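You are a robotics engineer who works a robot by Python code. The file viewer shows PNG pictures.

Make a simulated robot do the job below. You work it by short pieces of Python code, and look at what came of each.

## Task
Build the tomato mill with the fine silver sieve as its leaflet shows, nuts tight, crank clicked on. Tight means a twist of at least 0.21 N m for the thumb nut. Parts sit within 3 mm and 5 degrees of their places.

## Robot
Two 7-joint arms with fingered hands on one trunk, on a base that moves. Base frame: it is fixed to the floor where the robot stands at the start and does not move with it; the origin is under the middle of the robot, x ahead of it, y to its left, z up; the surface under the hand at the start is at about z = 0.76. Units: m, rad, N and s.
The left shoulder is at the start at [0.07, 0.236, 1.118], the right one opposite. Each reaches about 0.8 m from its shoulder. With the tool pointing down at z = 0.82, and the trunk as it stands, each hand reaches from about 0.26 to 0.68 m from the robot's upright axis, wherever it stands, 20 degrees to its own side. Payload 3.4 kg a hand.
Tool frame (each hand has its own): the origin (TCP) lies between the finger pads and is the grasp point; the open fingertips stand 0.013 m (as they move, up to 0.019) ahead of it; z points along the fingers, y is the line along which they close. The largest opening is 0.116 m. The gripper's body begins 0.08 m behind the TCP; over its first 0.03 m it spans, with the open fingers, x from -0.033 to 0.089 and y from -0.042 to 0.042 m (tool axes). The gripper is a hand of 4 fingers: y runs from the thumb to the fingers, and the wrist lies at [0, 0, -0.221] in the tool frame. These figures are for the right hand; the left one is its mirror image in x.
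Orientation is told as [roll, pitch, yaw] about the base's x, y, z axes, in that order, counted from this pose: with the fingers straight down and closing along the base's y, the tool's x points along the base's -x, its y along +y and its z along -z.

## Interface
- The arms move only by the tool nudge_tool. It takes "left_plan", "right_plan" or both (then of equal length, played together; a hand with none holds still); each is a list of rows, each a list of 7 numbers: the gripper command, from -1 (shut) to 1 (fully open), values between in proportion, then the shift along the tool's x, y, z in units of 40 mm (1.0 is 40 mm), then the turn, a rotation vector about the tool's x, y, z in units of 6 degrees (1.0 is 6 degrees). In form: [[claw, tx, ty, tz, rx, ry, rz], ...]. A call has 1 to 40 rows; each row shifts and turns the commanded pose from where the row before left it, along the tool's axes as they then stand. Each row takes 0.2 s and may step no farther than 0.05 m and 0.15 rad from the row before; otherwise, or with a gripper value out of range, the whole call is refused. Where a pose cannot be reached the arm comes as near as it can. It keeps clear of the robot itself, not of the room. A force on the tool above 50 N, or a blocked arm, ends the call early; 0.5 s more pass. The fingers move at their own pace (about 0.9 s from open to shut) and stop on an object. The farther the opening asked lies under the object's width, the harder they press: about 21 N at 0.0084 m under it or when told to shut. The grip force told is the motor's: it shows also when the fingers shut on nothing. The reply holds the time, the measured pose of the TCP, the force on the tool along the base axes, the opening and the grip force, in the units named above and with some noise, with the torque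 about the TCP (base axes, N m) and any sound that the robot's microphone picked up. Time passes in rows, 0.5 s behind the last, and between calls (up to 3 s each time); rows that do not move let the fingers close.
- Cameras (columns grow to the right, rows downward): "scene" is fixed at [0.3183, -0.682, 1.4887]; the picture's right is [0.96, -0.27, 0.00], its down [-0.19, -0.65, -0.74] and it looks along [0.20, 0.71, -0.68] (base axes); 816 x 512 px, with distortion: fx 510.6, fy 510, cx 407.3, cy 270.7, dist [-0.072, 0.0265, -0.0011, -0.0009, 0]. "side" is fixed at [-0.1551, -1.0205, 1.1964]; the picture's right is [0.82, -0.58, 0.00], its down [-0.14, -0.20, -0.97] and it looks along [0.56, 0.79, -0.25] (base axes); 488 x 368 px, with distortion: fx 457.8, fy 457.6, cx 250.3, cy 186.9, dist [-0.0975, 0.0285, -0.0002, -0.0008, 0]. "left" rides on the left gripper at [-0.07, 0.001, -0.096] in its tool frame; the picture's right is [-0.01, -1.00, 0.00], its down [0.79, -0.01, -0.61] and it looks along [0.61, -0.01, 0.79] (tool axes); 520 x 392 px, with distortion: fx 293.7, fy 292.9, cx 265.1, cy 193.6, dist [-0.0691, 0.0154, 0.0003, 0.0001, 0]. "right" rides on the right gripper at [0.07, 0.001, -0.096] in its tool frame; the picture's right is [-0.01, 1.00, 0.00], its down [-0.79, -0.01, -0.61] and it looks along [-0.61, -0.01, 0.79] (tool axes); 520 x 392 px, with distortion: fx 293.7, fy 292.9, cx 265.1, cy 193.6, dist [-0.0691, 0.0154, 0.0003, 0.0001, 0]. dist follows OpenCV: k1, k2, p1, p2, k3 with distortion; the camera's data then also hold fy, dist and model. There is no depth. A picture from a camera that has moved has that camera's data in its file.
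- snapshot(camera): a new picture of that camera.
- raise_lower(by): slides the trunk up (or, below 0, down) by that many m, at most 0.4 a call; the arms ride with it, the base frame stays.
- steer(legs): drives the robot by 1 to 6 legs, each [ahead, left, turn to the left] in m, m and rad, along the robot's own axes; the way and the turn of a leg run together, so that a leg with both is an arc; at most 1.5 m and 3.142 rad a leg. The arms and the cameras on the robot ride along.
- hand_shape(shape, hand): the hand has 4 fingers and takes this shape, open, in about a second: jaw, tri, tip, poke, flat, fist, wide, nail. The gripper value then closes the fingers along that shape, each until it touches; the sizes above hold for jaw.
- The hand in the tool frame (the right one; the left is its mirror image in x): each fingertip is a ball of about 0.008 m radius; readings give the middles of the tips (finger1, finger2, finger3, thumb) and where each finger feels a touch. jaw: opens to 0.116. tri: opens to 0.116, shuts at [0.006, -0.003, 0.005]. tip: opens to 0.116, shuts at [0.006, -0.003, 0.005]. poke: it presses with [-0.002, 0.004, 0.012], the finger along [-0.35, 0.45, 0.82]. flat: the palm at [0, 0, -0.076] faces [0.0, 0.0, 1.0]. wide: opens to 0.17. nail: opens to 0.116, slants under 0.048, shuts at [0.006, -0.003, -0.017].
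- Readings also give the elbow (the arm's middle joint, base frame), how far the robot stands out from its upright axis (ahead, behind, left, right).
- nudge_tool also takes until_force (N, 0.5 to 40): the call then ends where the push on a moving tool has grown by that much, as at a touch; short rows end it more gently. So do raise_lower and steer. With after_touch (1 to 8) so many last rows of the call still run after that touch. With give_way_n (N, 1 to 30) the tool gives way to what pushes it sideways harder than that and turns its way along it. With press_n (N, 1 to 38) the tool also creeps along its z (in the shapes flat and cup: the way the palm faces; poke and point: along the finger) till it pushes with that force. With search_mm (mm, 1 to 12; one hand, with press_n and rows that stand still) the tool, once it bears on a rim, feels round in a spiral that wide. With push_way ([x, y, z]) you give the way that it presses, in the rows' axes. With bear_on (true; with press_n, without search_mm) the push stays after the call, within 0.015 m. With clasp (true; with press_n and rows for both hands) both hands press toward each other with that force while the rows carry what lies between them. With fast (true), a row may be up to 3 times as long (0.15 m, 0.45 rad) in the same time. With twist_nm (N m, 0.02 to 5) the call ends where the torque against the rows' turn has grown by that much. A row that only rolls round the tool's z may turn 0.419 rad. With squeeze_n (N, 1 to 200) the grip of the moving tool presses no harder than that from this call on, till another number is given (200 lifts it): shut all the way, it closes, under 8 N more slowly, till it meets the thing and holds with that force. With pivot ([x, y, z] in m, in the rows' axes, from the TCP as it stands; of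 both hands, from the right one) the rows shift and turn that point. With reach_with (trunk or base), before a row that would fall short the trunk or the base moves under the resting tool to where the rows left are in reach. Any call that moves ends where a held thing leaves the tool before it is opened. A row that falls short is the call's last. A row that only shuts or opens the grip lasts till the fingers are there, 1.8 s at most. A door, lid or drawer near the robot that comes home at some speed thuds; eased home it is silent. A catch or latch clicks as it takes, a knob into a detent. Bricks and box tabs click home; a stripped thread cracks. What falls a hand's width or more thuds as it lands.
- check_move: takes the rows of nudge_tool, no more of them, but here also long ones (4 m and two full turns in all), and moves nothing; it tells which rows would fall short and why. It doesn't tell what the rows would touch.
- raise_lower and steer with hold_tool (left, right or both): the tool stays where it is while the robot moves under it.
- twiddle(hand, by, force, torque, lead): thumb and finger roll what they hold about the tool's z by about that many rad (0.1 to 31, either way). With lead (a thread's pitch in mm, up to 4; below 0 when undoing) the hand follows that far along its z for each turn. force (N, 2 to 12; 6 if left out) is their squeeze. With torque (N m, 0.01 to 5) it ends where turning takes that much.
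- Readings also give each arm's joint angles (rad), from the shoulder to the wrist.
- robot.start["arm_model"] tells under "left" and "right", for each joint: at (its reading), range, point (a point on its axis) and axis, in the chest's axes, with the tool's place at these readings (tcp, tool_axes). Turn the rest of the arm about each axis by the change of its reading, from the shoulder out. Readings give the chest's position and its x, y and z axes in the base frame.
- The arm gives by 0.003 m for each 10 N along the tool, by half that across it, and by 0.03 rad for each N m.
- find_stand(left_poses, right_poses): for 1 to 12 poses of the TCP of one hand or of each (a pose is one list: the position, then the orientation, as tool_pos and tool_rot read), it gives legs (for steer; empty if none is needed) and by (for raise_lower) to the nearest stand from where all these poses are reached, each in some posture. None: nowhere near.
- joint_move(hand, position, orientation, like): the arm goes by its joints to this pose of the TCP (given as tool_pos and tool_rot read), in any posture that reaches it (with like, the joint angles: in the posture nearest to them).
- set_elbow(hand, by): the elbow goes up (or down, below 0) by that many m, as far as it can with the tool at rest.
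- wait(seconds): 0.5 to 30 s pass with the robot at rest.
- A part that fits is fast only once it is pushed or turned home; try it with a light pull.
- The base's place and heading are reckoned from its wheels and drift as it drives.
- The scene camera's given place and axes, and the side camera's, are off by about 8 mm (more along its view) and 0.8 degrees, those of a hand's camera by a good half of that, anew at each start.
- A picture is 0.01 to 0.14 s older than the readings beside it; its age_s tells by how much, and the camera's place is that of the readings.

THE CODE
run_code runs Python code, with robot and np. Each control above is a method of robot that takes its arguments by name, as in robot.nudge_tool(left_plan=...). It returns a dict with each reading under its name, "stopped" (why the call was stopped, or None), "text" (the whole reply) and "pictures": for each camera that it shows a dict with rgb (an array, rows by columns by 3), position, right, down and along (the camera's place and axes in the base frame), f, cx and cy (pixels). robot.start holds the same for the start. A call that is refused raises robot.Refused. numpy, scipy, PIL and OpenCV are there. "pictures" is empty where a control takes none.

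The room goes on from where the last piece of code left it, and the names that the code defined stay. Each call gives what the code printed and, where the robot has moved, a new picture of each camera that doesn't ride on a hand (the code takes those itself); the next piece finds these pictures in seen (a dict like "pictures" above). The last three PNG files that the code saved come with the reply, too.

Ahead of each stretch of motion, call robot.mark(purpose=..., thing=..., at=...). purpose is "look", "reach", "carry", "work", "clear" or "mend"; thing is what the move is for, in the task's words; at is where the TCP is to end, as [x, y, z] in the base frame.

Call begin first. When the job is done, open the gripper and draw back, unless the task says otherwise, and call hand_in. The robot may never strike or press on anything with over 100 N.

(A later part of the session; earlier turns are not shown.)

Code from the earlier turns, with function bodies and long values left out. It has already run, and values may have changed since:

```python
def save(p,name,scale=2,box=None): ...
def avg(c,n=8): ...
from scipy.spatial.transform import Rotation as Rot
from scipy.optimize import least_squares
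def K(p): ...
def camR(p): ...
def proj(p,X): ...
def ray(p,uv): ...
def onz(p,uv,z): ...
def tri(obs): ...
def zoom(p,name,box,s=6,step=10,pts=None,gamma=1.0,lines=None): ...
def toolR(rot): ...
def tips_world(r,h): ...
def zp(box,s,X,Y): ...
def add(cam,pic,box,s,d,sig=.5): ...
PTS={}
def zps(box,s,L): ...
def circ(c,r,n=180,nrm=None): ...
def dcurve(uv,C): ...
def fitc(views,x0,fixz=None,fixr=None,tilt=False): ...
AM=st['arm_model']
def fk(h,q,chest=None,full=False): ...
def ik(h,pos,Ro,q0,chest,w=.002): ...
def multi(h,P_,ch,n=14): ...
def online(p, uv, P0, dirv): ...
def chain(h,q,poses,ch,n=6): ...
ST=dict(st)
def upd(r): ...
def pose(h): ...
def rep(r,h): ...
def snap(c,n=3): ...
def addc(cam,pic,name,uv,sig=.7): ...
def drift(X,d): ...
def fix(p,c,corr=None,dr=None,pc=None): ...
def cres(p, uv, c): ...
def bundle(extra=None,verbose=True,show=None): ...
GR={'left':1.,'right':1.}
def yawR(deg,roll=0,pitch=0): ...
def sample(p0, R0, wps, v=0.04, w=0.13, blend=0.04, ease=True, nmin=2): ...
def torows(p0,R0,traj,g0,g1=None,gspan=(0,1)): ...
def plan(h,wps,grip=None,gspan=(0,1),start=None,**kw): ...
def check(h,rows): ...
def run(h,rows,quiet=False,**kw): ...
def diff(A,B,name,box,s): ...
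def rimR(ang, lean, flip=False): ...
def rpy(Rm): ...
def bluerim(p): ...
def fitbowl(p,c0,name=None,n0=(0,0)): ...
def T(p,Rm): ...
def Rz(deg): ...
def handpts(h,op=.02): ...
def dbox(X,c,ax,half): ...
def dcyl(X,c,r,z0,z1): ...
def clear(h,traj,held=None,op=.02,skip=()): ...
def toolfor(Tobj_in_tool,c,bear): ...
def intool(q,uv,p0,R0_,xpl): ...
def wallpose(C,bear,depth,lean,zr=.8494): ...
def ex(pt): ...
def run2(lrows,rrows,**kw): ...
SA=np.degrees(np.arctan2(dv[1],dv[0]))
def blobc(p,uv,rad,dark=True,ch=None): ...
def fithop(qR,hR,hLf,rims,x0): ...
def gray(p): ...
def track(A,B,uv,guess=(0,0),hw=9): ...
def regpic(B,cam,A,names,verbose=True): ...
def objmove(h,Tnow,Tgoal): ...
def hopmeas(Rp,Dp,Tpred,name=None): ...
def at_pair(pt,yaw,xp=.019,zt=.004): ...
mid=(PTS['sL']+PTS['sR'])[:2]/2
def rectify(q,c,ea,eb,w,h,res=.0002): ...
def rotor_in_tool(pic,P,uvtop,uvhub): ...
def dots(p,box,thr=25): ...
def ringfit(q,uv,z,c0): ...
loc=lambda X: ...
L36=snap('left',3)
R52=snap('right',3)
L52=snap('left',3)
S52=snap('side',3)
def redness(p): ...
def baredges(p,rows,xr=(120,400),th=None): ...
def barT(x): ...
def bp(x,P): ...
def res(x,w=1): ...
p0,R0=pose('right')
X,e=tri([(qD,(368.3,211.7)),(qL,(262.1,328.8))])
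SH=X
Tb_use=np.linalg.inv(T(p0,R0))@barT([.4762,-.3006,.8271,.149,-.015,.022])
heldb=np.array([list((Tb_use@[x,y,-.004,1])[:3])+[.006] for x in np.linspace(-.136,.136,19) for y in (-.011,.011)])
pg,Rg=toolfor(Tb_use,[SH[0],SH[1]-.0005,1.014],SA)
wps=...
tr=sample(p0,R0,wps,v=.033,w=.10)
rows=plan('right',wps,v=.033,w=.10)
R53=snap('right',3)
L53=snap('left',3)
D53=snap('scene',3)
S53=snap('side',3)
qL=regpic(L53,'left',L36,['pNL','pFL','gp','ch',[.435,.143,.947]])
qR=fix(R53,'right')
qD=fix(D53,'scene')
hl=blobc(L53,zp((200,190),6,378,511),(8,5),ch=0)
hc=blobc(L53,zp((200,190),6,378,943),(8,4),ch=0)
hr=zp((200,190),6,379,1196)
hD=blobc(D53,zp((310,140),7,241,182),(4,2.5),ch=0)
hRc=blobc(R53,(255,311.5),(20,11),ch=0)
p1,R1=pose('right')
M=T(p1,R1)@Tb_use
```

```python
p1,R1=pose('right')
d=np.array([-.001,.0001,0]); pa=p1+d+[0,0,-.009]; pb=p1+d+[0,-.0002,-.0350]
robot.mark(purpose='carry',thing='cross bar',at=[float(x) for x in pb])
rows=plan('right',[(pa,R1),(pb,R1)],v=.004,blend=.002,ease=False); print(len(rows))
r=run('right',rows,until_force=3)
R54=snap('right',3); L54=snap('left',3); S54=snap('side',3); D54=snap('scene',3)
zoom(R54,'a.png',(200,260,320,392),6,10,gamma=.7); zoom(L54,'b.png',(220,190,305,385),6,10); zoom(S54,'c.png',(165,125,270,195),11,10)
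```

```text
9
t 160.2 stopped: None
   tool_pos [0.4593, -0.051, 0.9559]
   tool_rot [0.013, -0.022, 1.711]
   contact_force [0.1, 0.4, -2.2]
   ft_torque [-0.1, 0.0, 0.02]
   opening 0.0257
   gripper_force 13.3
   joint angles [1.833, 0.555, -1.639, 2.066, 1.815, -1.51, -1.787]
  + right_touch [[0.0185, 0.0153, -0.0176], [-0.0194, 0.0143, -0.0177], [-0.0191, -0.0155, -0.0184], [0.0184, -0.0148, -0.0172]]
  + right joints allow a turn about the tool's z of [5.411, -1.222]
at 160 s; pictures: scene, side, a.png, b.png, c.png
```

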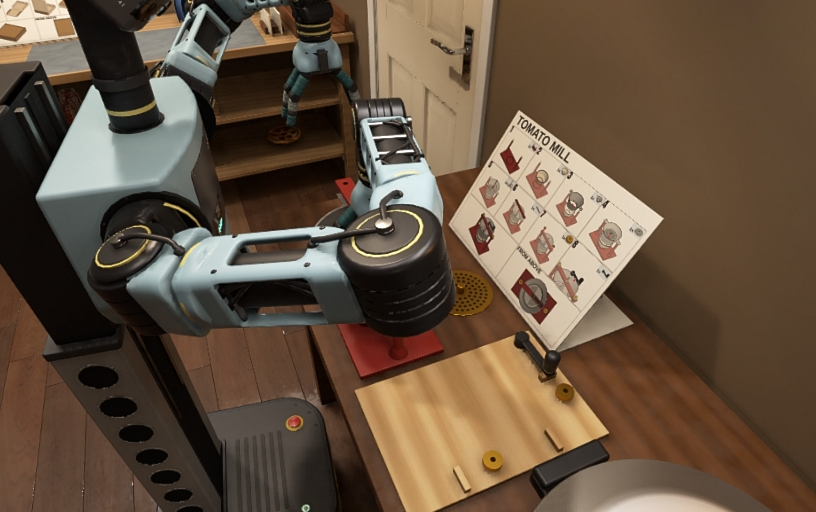

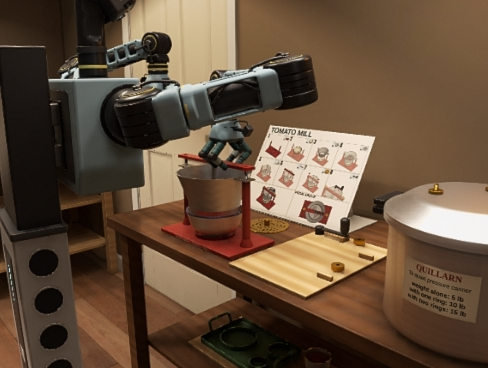

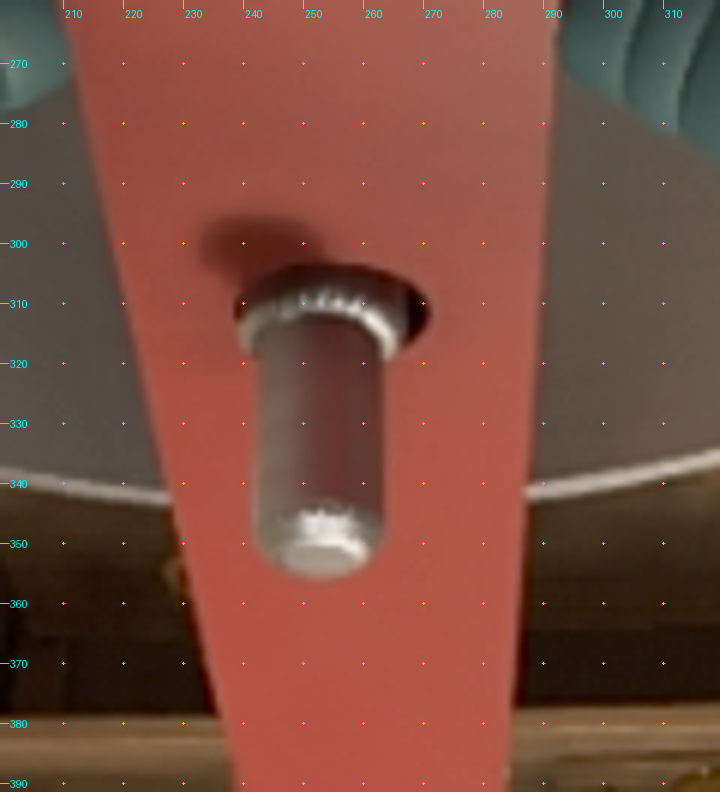

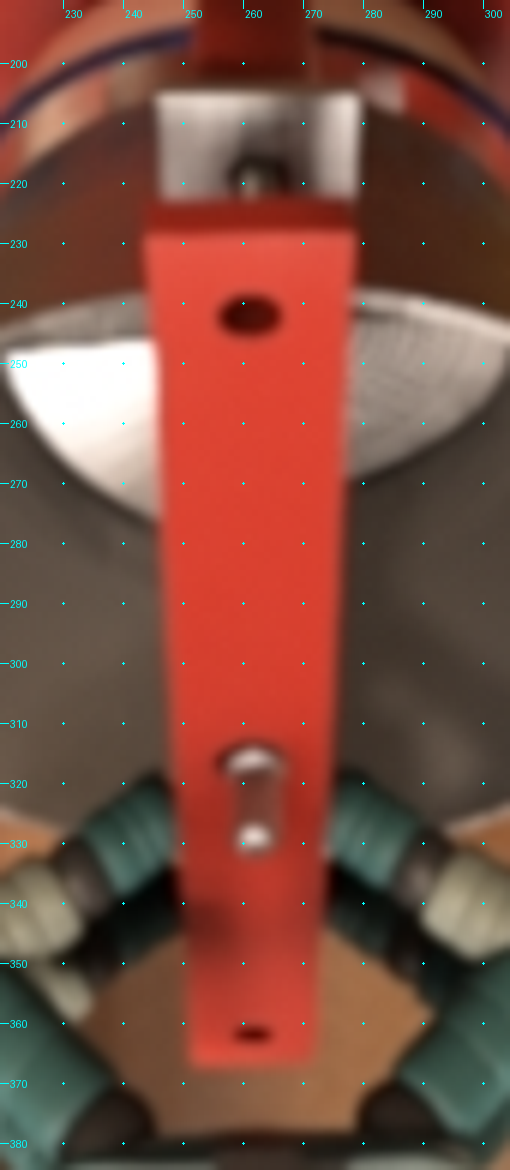

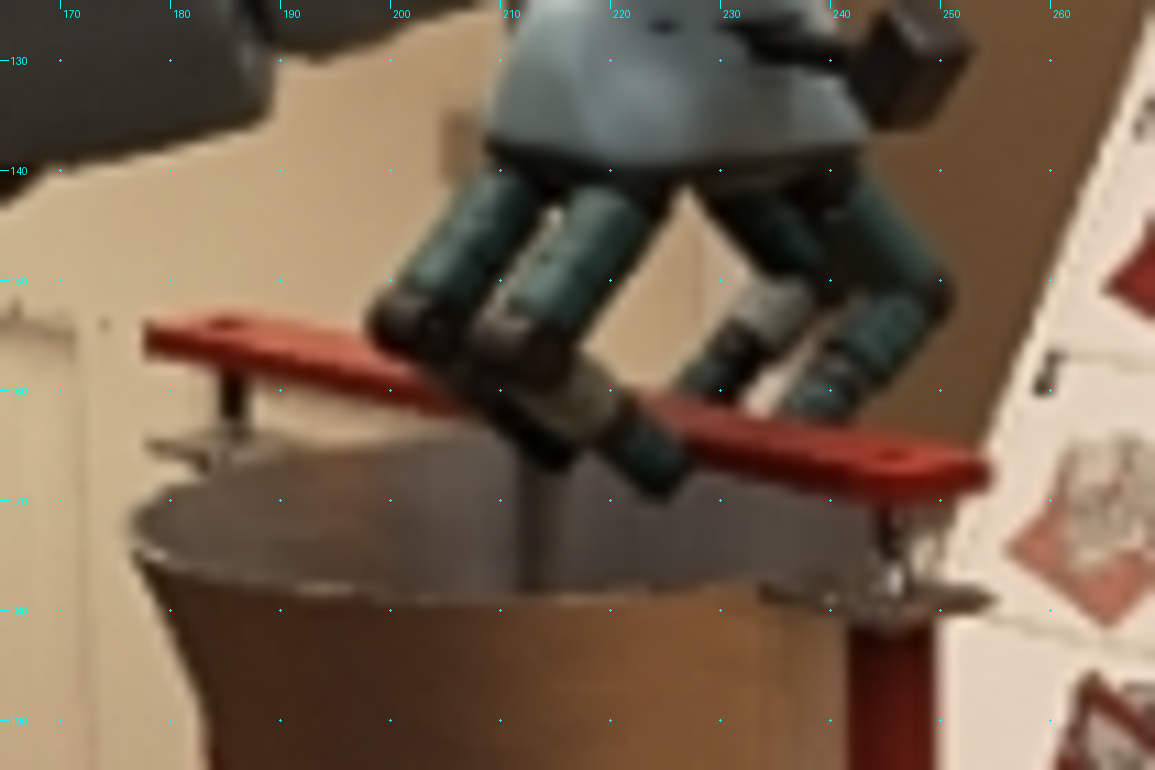

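```python
qL=regpic(L54,'left',L36,['pNL','pFL','gp','ch']); qD=fix(D54,'scene'); qS=fix(S54,'side')
hl=blobc(L54,zp((220,190),6,250,316),(8,5),ch=0); hr=blobc(L54,zp((220,190),6,253,1034),(5,2.5),ch=0)
zoom(D54,'a.png',(325,165,375,215),14,10)
hD=blobc(D54,(345,183),(4,2.5),ch=0); print(hl,hr,hD)
X,e=tri([(qL,hl),(qD,hD)]); print(X,e, X-PTS['sL'])
for z in (.976,.977,.978): print(z,onz(qL,hl,z)-PTS['sL'],onz(qL,hr,z)-PTS['sR'])
print(proj(qL,PTS['sL']),proj(qL,PTS['sR']))
# same-picture relative check: ear corners and studs in L52 and L54
for uv in [(246,204.5),(280,204.5),(207,122),(317,122),(185,290),(340,290)]: print(uv,track(L52,L54,uv,(0,0),hw=5))
print(proj(qS,PTS['sL']),proj(qS,PTS['sR']),zp((165,125),11,228,323),zp((165,125),11,893,455))
```

```text
reg 4 [-0.0014 -0.0012 -0.0015  0.0001 -0.0002  0.0001] 0.14
[261.0866 242.2269] [261.4057 361.7829] [345.0543 182.9741]
[0.4351 0.1228 0.9777] [array([0.1, 0. ]), array([-0.1,  0. ])] [-0.0001 -0.0003  0.0102]
0.976 [ 0.     -0.0021  0.0085] [ 0.0001 -0.0046  0.0084]
0.977 [-0.0001 -0.001   0.0095] [-0.0002 -0.0022  0.0094]
0.978 [-0.0003  0.      0.0105] [-0.0006  0.0003  0.0104]
[[261.3491 233.867 ]] [[261.7229 354.5788]]
(246, 204.5) (array([246.125, 205.   ]), 0.9805755615234375)
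(280, 204.5) (array([279.625, 205.5  ]), 0.9721121788024902)
(207, 122) (array([207.   , 122.625]), 0.9971895217895508)
(317, 122) (array([316.625, 122.875]), 0.9965412616729736)
(185, 290) (array([184.875, 289.75 ]), 0.9965643286705017)
(340, 290) (array([339.5  , 290.875]), 0.999364972114563)
[[185.4332 157.7399]] [[245.4996 170.5826]] (185.22727272727272, 153.86363636363637) (245.6818181818182, 165.86363636363637)
at 160 s; pictures: a.png
```

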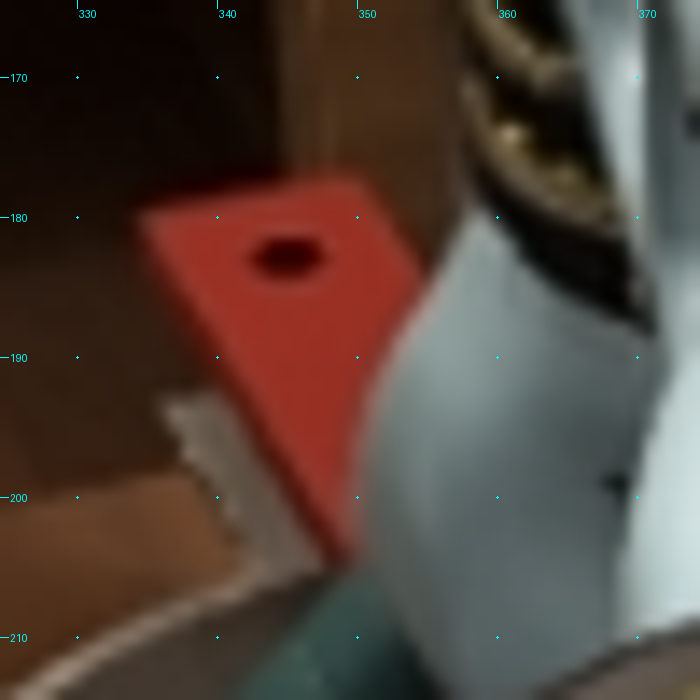

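```python
p1,R1=pose('right')
d=np.array([.0003,.0002,0]); pa=p1+d+[0,0,-.002]; pb=p1+d+[0,0,-.026]
robot.mark(purpose='carry',thing='cross bar',at=[float(x) for x in pb+[0,0,.003]])
rows=plan('right',[(pa,R1),(pb,R1)],v=.0025,blend=.001,ease=False); print(len(rows))
r=run('right',rows,until_force=3)
R55=snap('right',3); L55=snap('left',3); S55=snap('side',3); D55=snap('scene',3)
save(R55,'a.png',1.5); zoom(L55,'b.png',(220,190,305,385),6,10); zoom(S55,'c.png',(165,125,270,195),11,10)
```

```text
11
t 163.1 stopped: stopped in row 11 (right hand): the force on the tool changed by as much as was asked; the commanded pose now lies on the row's line, as far along as the tool got
   tool_pos [0.4593, -0.0504, 0.932]
   tool_rot [0.013, -0.022, 1.711]
   contact_force [0.3, -0.8, -1.0]
   ft_torque [-0.04, -0.02, -0.01]
   opening 0.0256
   gripper_force 13.4
   joint angles [1.791, 0.555, -1.67, 2.079, 1.758, -1.475, -1.777]
  + right_touch [[0.0198, 0.0154, -0.0177], [-0.019, 0.0144, -0.0176], [-0.019, -0.0156, -0.018], [0.0188, -0.0155, -0.0178]]
  + right joints allow a turn about the tool's z of [5.411, -1.222]
  + stopped in row 11 (right hand) the force on the tool changed by as much as was asked; the commanded pose now lies on the row's line, as far along as the tool got
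at 163 s; pictures: scene, side, a.png, b.png, c.png
```

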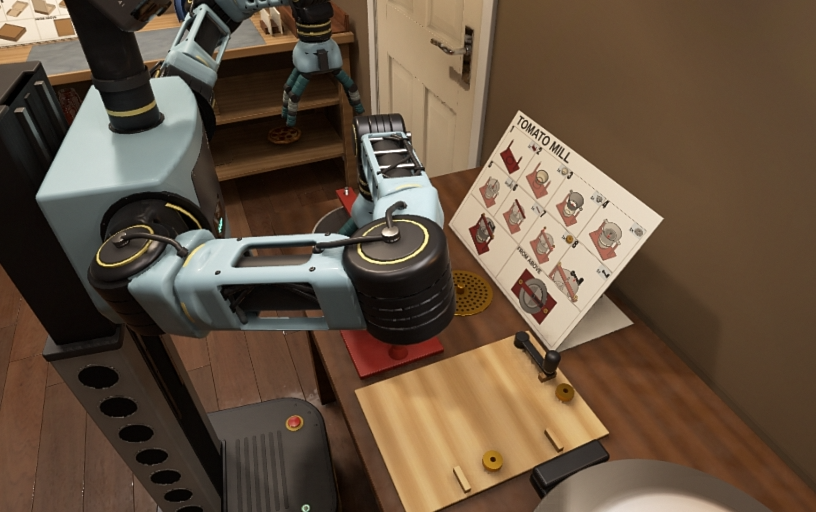

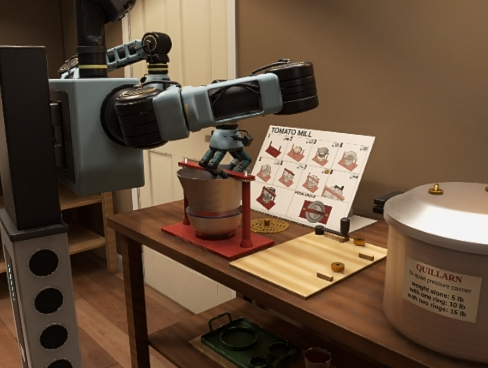

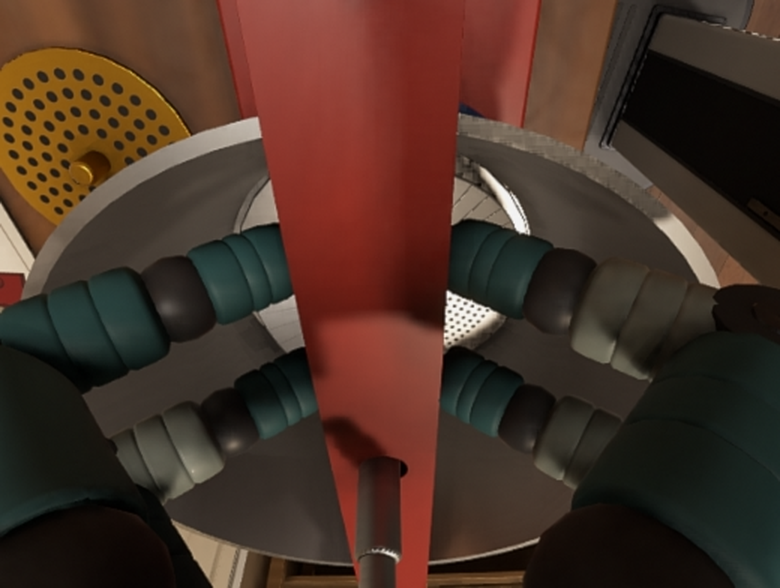

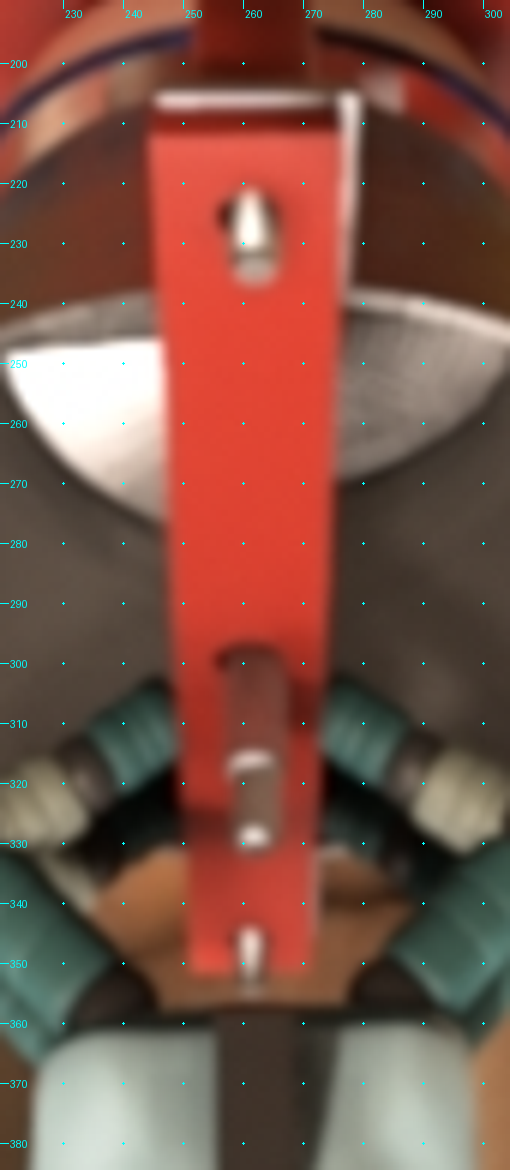

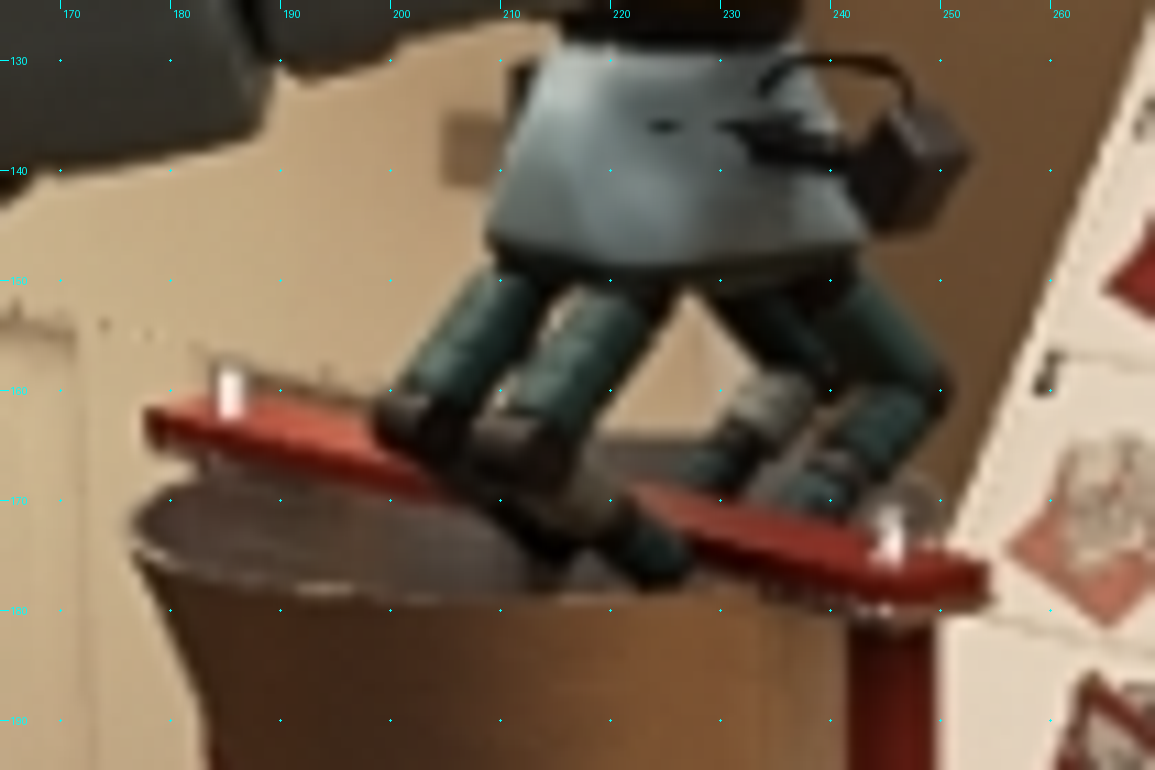

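```python
zoom(D55,'a.png',(470,400,720,512),4.5,10)
zoom(S55,'b.png',(340,160,488,300),7,10)
print(ST.keys())
```

```text
'cooker':lambda X:np.minimum(dcyl(X,np.array([.62,-.66]),.18,.76,1.03),dbox(X,np.array([.585,-.47,.945]),[exx,ey,[0,0,1]],[.06,.025,.03])),

dict_keys(['stopped', 'text', 'clock', 'left_tool_pos', 'left_tool_rot', 'left_contact_force', 'left_ft_torque', 'left_opening', 'left_gripper_force', 'left_shape', 'left_fingertips', 'left_joint angles', 'left_elbow', 'right_tool_pos', 'right_tool_rot', 'right_contact_force', 'right_ft_torque', 'right_opening', 'right_gripper_force', 'right_shape', 'right_fingertips', 'right_joint angles', 'right_elbow', 'trunk travel left (down, up)', 'robot x, y, heading', 'stands out', 'chest position', 'chest axes', 'pictures', 'arm_model', "left joints allow a turn about the tool's z of", 'left_mean force', 'left_touch', 'right_mean force', 'stopped in row 8 (left hand)', 'stopped in row 5 (left hand)', "right joints allow a turn about the tool's z of", 'stopped in row 12 (left hand)', 'right_touch', 'stopped in row 11 (right hand)', 'stopped in row 12 (right hand)', 'stopped in row 14 (right hand)', 'stopped in row 4 (right hand)', 'stopped in row 2 (right hand)'])
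at 163 s; pictures: a.png, b.png
```

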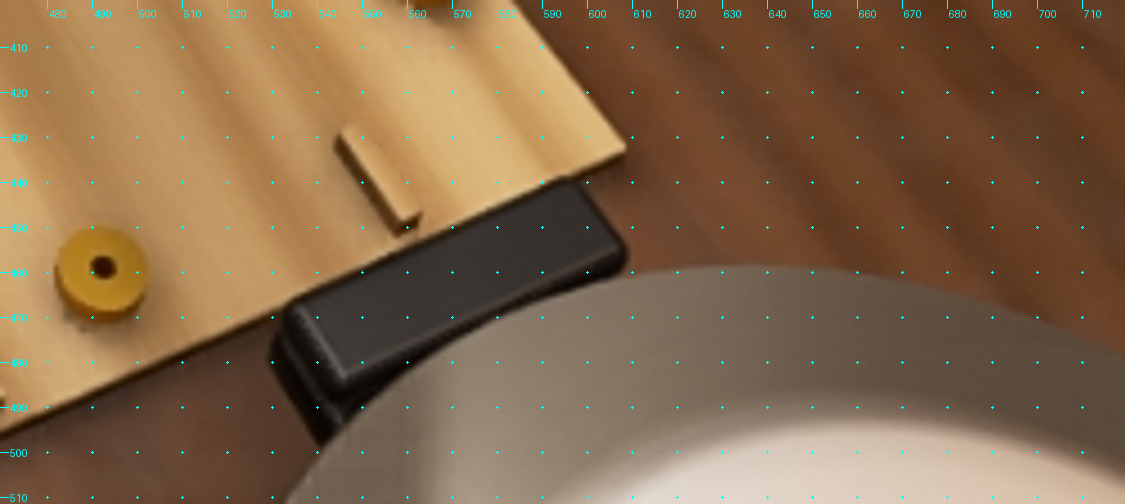

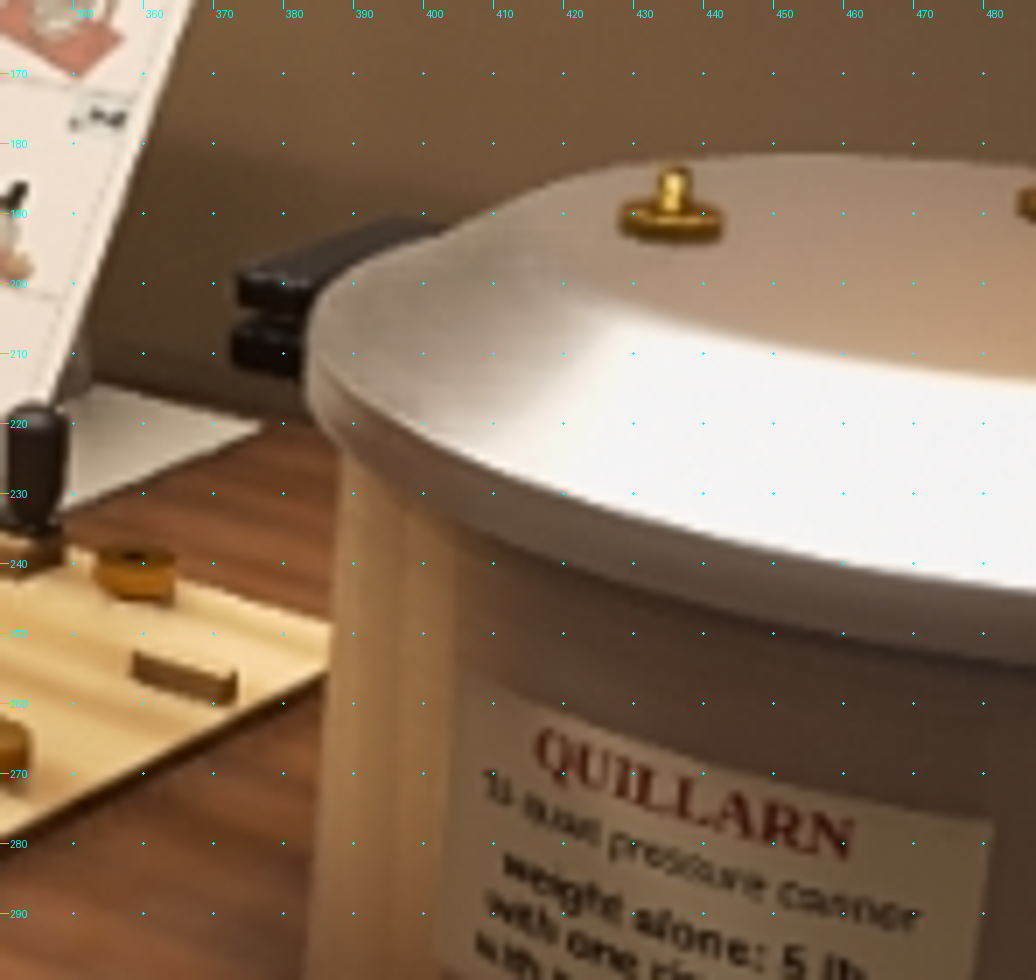

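```python
qD=fix(D55,'scene'); qS=fix(S55,'side')
c1=tri([(qD,zp((470,400),4.5,290,305)),(qS,zp((340,160),7,238,272))]); c2=tri([(qD,zp((470,400),4.5,568,178)),(qS,zp((340,160),7,400,216))]); print(c1,c2)
lid=[zp((470,400),4.5,*u) for u in [(290,503),(400,372),(500,315),(620,275),(760,264),(900,280),(1050,325)]]
for z in (.95,.97): 
    P=np.array([onz(qD,u,z).ravel() for u in lid]); s=least_squares(lambda x:np.hypot(P[:,0]-x[0],P[:,1]-x[1])-x[2],[.6,-.66,.17]); print(z,s.x)
ch=np.array(ST['chest position']); q=np.array(ST['right_joint angles']); print(ch,ST['right_elbow'],ST['right_fingertips'])
q1=chain('right',q,[[.46,-.05,.98,0,0,1.7],[.52,-.26,.93,0,0,.8],[.552,-.364,.85,0,0,.2],[.552,-.364,.784,0,0,.2]],ch)
print(fk('right',q1,ch,True)[2].round(3))
q2=chain('right',q1,[[.54,-.33,.9,0,0,.5],[.47,-.125,.99,0,0,2.0],[.47,-.125,.97,0,0,2.8],[.47,-.125,.97,0,0,0],[.47,-.125,.97,0,0,-2.5],[.47,-.125,1.0,0,0,-2.5],[.6,-.2,.95,0,0,-.5],[.713,-.284,.85,0,0,0],[.713,-.284,.784,0,0,0]],ch)
print(fk('right',q2,ch,True)[2].round(3))
q3=chain('right',q2,[[.7,-.28,.9,0,0,0],[.55,0,1.02,0,0,1.5],[.435,.123,.97,0,0,2.5],[.435,.123,.97,0,0,0]],ch)
print(AM['right']['range'])
```

```text
(array([ 0.5352, -0.4671,  0.9618]), [array([0.3, 0.2]), array([-0.2, -0. ])]) (array([ 0.6188, -0.4572,  0.9632]), [array([1.3, 0.8]), array([-0.8, -0.1])])
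0.95 [ 0.6108 -0.6394  0.1619]
0.97 [ 0.6003 -0.641   0.1559]
[0.1026 0.0016 1.122 ] [0.4138, -0.3543, 1.1738] [[0.0184, 0.0197, -0.0186], [-0.019, 0.02, -0.0185], [-0.0193, -0.0201, -0.0182], [0.0201, -0.0206, -0.0178]]
[ 0.46 -0.05  0.98  0.    0.    1.7 ] [ 1.87  0.54 -1.6   2.04  1.85 -1.57 -1.78] err 0.0 [ 0.41 -0.35  1.2 ]
[ 0.52 -0.26  0.93  0.    0.    0.8 ] [ 1.83  1.16 -1.77  2.04  1.68 -1.56 -1.5 ] err 0.0 [ 0.3  -0.47  1.15]
[ 0.55 -0.36  0.85  0.    0.    0.2 ] [ 1.69  1.26 -1.87  1.79  1.57 -1.38 -1.25] err 0.0 [ 0.28 -0.49  1.13]
[ 0.55 -0.36  0.78  0.    0.    0.2 ] [ 1.57  1.21 -1.94  1.72  1.52 -1.21 -1.25] err 0.0 [ 0.29 -0.48  1.11]
[[ 0.17  -0.167  1.122]
 [ 0.17  -0.234  1.122]
 [ 0.199 -0.311  1.123]
 [ 0.291 -0.48   1.113]
 [ 0.384 -0.46   1.078]
 [ 0.552 -0.364  1.006]
 [ 0.552 -0.364  0.951]]
[ 0.54 -0.33  0.9   0.    0.    0.5 ] [ 1.78  1.26 -1.82  1.9   1.62 -1.51 -1.44] err 0.0 [ 0.28 -0.49  1.14]
[ 0.47 -0.12  0.99  0.    0.    2.  ] [ 1.89  0.81 -1.6   2.13  1.86 -1.62 -2.25] err 0.0 [ 0.37 -0.41  1.19]
[ 0.47 -0.12  0.97  0.    0.    2.8 ] [ 1.33  0.73 -1.1   2.15  1.59 -1.93 -2.98] err 1.1 [ 0.39 -0.4   1.08]
[ 0.47 -0.12  0.97  0.    0.    0.  ] [ 1.36  0.74 -1.12  2.15  1.61 -1.91 -0.2 ] err 0.0 [ 0.39 -0.4   1.09]
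[ 0.47 -0.12  0.97  0.    0.   -2.5 ] [ 1.38  0.75 -1.15  2.15  1.62 -1.89  2.3 ] err 0.0 [ 0.39 -0.4   1.09]
[ 0.47 -0.12  1.    0.    0.   -2.5 ] [ 1.44  0.73 -1.11  2.11  1.69 -1.94  2.32] err 0.0 [ 0.39 -0.4   1.11]
[ 0.6  -0.2   0.95  0.    0.   -0.5 ] [ 1.4   0.76 -1.2   1.65  1.47 -1.83 -0.22] err 0.0 [ 0.39 -0.4   1.1 ]
[ 0.71 -0.28  0.85  0.    0.    0.  ] [ 1.36  0.53 -1.31  0.87  1.34 -1.57 -1.26] err 0.0 [ 0.42 -0.35  1.08]
[ 0.71 -0.28  0.78  0.    0.    0.  ] [ 1.27  0.47 -1.34  0.75  1.32 -1.44 -1.31] err 0.0 [ 0.42 -0.33  1.05]
[[ 0.17  -0.167  1.122]
 [ 0.17  -0.234  1.122]
 [ 0.239 -0.271  1.101]
 [ 0.416 -0.334  1.053]
 [ 0.515 -0.337  1.033]
 [ 0.713 -0.284  1.006]
 [ 0.713 -0.284  0.951]]
[ 0.7  -0.28  0.9   0.    0.    0.  ] [ 1.42  0.6  -1.29  1.01  1.36 -1.68 -1.19] err 0.0 [ 0.41 -0.37  1.1 ]
[0.55 0.   1.02 0.   0.   1.5 ] [ 1.6   0.22 -1.24  1.5   1.58 -1.91 -1.78] err 0.0 [ 0.44 -0.27  1.14]
[0.44 0.12 0.97 0.   0.   2.5 ] [ 1.54 -0.12 -1.34  1.57  1.54 -1.8  -2.39] err 0.0 [ 0.44 -0.17  1.12]
[0.44 0.12 0.97 0.   0.   0.  ] [ 1.52 -0.13 -1.32  1.57  1.52 -1.83  0.11] err 0.0 [ 0.44 -0.17  1.12]
[[-1.15192, 2.96706], [-0.40143, 2.56563], [-2.56563, 2.56563], [0.03491, 2.51327], [-2.86234, 2.86234], [-2.00713, 2.00713], [-3.00197, 3.00197]]
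at 163 s; pictures: none, as the robot has not moved
```

```python
p1,R1=pose('right')
robot.mark(purpose='clear',thing='cross bar',at=[float(p1[0]),float(p1[1]),.985])
up=p1+[0,0,.052]
rows=[[-.25,0,0,0,0,0,0]]
GR['right']=-.25
hov=np.array([.5519,-.3642,.828])
wps=[(up,yawR(98)),([.49,-.17,.995],yawR(70)),([.535,-.31,.93],yawR(30)),(hov,yawR(12))]
tr=sample(p1,R1,wps,v=.035,w=.13,blend=.025); clear('right',tr[3:],None,.045)
allrows=torows(p1,R1,tr,-.25)
r=run('right',rows+allrows[:3],quiet=True) if False else None
robot.mark(purpose='reach',thing='thumb nut',at=[float(x) for x in hov]) if False else None
print(len(allrows),[t[0].round(3) for t in tr[:5]])
```

```text
clear {'postL': (0.183, 0), 'postR': (0.011, 2), 'leaflet': (0.219, 12), 'hopper': (0.026, 0), 'cooker': (0.038, 12), 'rotor': (0.062, 0)}
16 [array([ 0.459, -0.05 ,  0.944]), array([ 0.46 , -0.052,  0.968]), array([ 0.464, -0.069,  0.985]), array([ 0.472, -0.1  ,  0.989]), array([ 0.48 , -0.131,  0.991])]
at 163 s; pictures: none, as the robot has not moved
```

```python
p1,R1=pose('right')
up=p1+[0,0,.056]
robot.mark(purpose='clear',thing='cross bar',at=[float(x) for x in up])
rows=[[-.25,0,0,0,0,0,0]]+plan('right',[(up,yawR(98))],v=.025,ease=False)
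r=run('right',rows,quiet=True); print(r['stopped'],r['right_contact_force'],r['right_opening'])
wps=[([.487,-.17,.998],yawR(70)),([.53,-.31,.93],yawR(30)),(hov,yawR(12))]
robot.mark(purpose='reach',thing='thumb nut',at=[float(x) for x in hov])
r=run('right',plan('right',wps,v=.035,w=.13,blend=.035))
r=upd(robot.hand_shape(shape='tip',hand='right')); print(r['right_opening'],r['right_fingertips'],r['right_tool_pos'])
R56=snap('right',3); L56=snap('left',3); D56=snap('scene',3); S56=snap('side',3)
save(R56,'a.png',2); zoom(L56,'b.png',(220,190,305,385),6,10); zoom(D56,'c.png',(310,170,450,310),7,10)
```

```text
None [0.6, 0.5, 0.5] 0.0436
t 168.8 stopped: None
   tool_pos [0.5518, -0.3647, 0.829]
   tool_rot [-0.004, 0.001, 0.21]
   contact_force [-0.3, -0.7, 0.0]
   ft_torque [0.02, 0.04, -0.02]
   opening 0.0436
   gripper_force 0.1
   joint angles [1.6, 1.258, -1.826, 1.78, 1.527, -1.346, -1.255]
  + right joints allow a turn about the tool's z of [4.189, -1.745]
0.1125 [[0.019, 0.0632, 0.0047], [-0.0195, 0.0641, 0.0055], [-0.0193, -0.0637, 0.0054], [0.0193, -0.0637, 0.0046]] [0.5519, -0.3647, 0.8285]
at 170 s; pictures: scene, side, a.png, b.png, c.png
```

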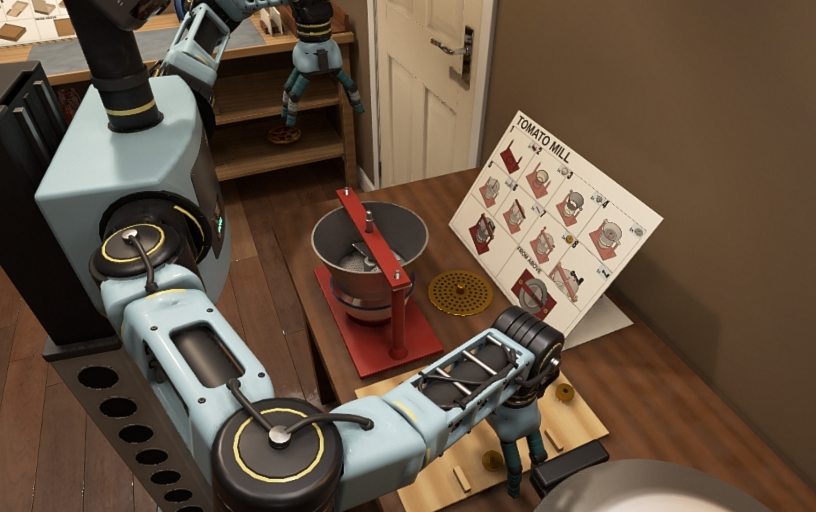

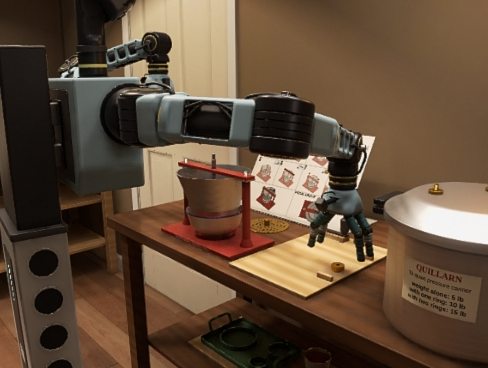

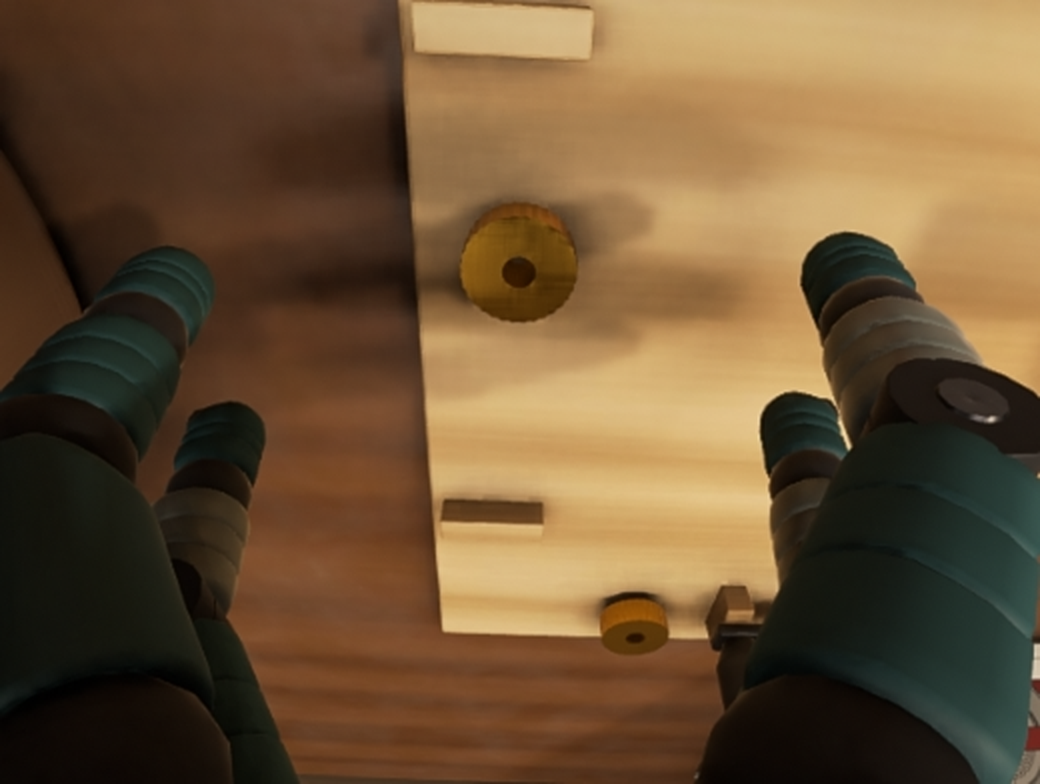

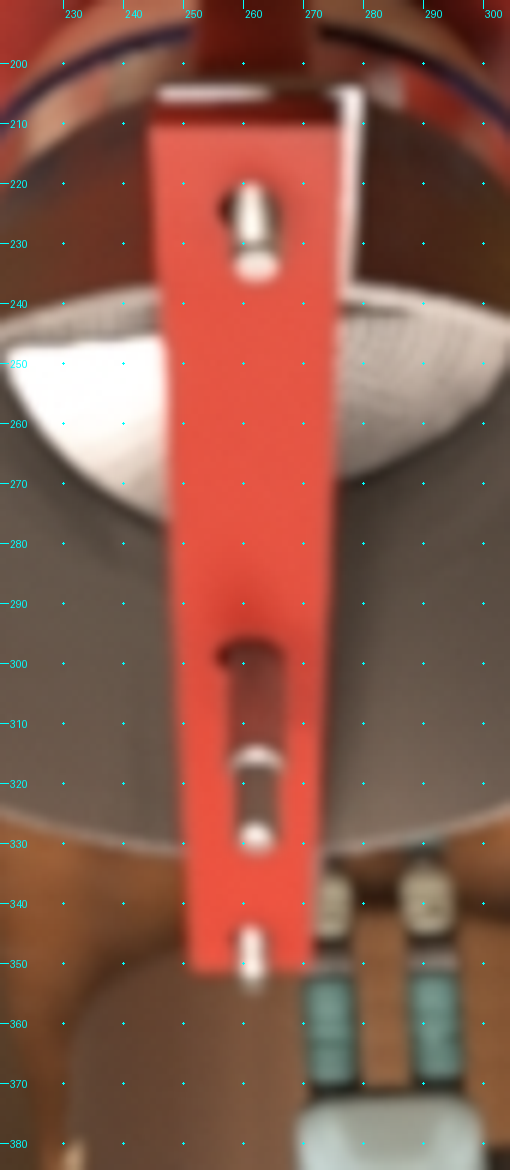

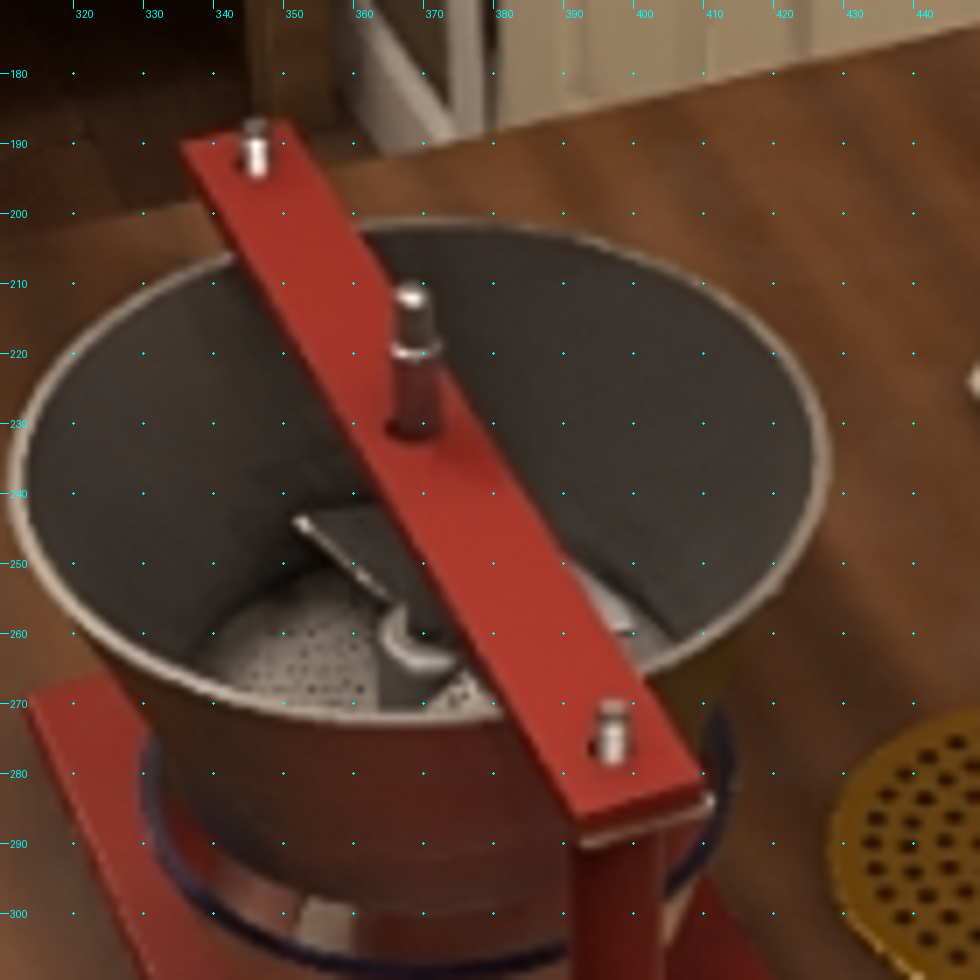

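```python
qR=fix(R56,'right'); qD=fix(D56,'scene'); qS=fix(S56,'side')
u=blobc(R56,(259.5,136),(11,11),ch=1); print(u)
uD=blobc(D55,(492.5,459),(4,4),ch=0); print(uD)
print(tri([(qR,u),(fix(D55,'scene'),uD)]))
print(onz(qR,u,.785),onz(qR,u,.784))
u2=blobc(R56,(317.5,318.5),(7,4),ch=0); uD2=blobc(D55,(565,391),(3.5,3.5),ch=0); print(u2,uD2,tri([(qR,u2),(fix(D55,'scene'),uD2)]))
X=onz(qR,u,.7845).ravel()
zoom(R56,'a.png',(220,90,300,175),11,10,pts=proj(qR,circ(X,.0145,40)),gamma=.7)
zoom(S56,'b.png',(305,225,375,290),14,10)
```

```text
[259.6837 136.3692]
[492.6521 458.9135]
(array([ 0.5523, -0.3649,  0.7833]), [array([-0.2, -0.8]), array([ 0.2, -0.2])])
[ 0.5519 -0.3649  0.785 ] [ 0.5524 -0.3648  0.784 ]
[317.2406 318.6715] [565.2316 390.0356] (array([ 0.7138, -0.2848,  0.7853]), [array([-0.6, -0.3]), array([-0.1, -0.3])])
at 170 s; pictures: a.png, b.png
```

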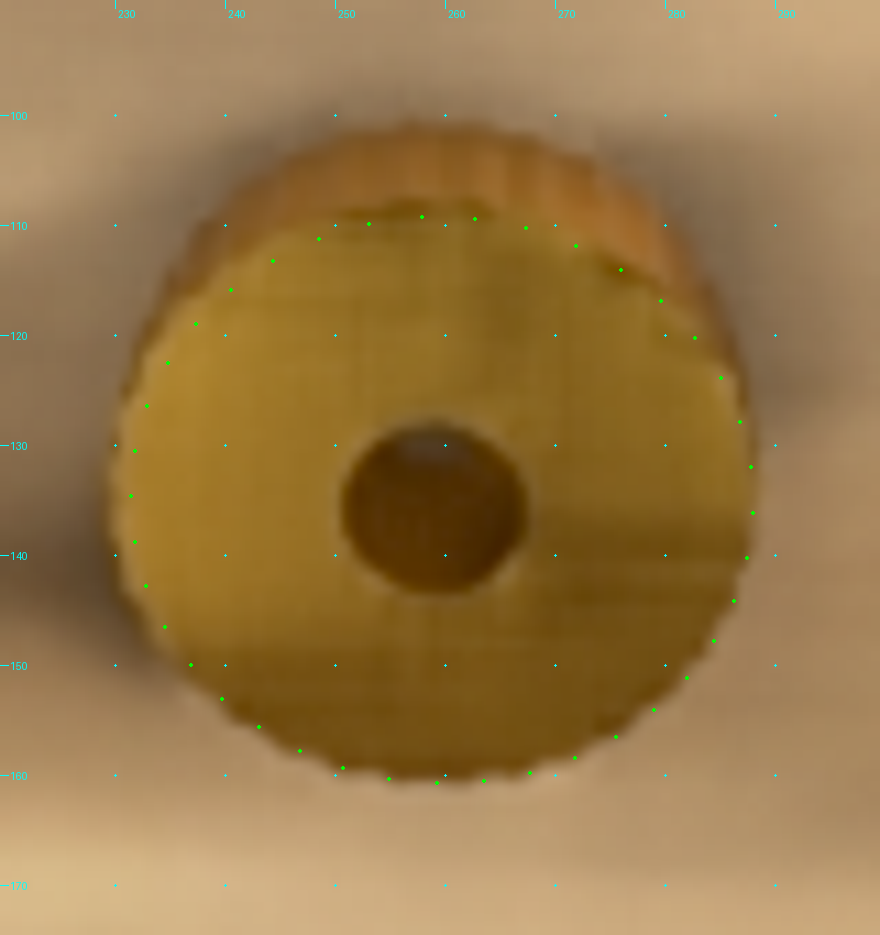

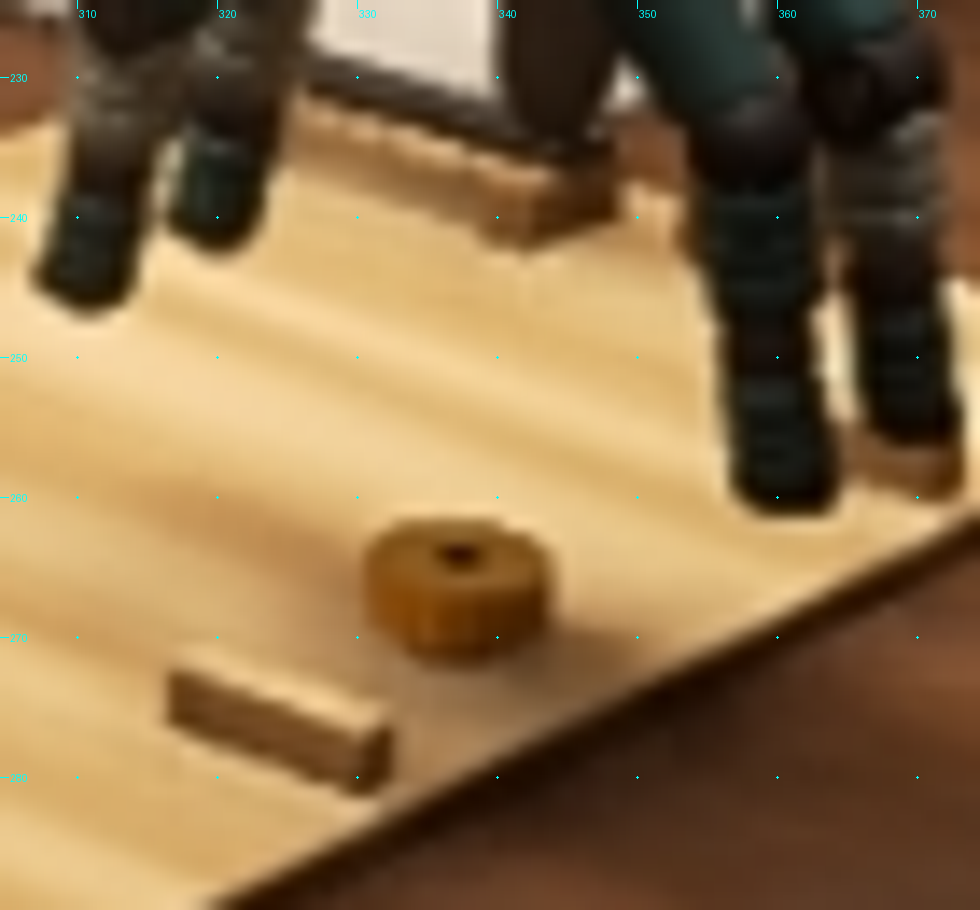

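```python
GR['right']=.94
p1,R1=pose('right'); Rn=yawR(12)
pg=np.array([.552,-.365,.7853])
robot.mark(purpose='reach',thing='thumb nut',at=[float(x) for x in pg])
rows=plan('right',[(pg+[0,0,.010],Rn)],grip=-.48,gspan=(0,.6),v=.008,ease=False)
r=run('right',rows); print(r['right_fingertips'])
r=run('right',plan('right',[(pg,Rn)],v=.003,ease=False),until_force=3); print(r['right_fingertips'])
R57=snap('right',3); S57=snap('side',3)
save(R57,'a.png',2); zoom(S57,'b.png',(305,225,375,290),14,10)
```

```text
t 172.1 stopped: None
   tool_pos [0.5532, -0.3652, 0.7947]
   tool_rot [0.004, -0.001, 0.209]
   contact_force [-0.1, 0.9, -0.9]
   ft_torque [0.05, 0.0, 0.0]
   opening 0.0297
   gripper_force 0.0
   joint angles [1.59, 1.227, -1.913, 1.744, 1.524, -1.246, -1.258]
  + right joints allow a turn about the tool's z of [4.189, -1.745]
[[0.0181, 0.0236, 0.005], [-0.0188, 0.0229, 0.0051], [-0.0184, -0.022, 0.0036], [0.0187, -0.0238, 0.0053]]
t 173.5 stopped: None
   tool_pos [0.5523, -0.3655, 0.7864]
   tool_rot [-0.002, -0.005, 0.209]
   contact_force [-0.9, -0.1, -0.2]
   ft_torque [-0.02, -0.05, 0.01]
   opening 0.0297
   gripper_force 0.0
   joint angles [1.571, 1.22, -1.918, 1.74, 1.503, -1.225, -1.248]
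  + right joints allow a turn about the tool's z of [4.189, -1.745]
[[0.0181, 0.0236, 0.005], [-0.0188, 0.0229, 0.0051], [-0.0184, -0.022, 0.0036], [0.0187, -0.0238, 0.0053]]
at 174 s; pictures: scene, side, a.png, b.png
```

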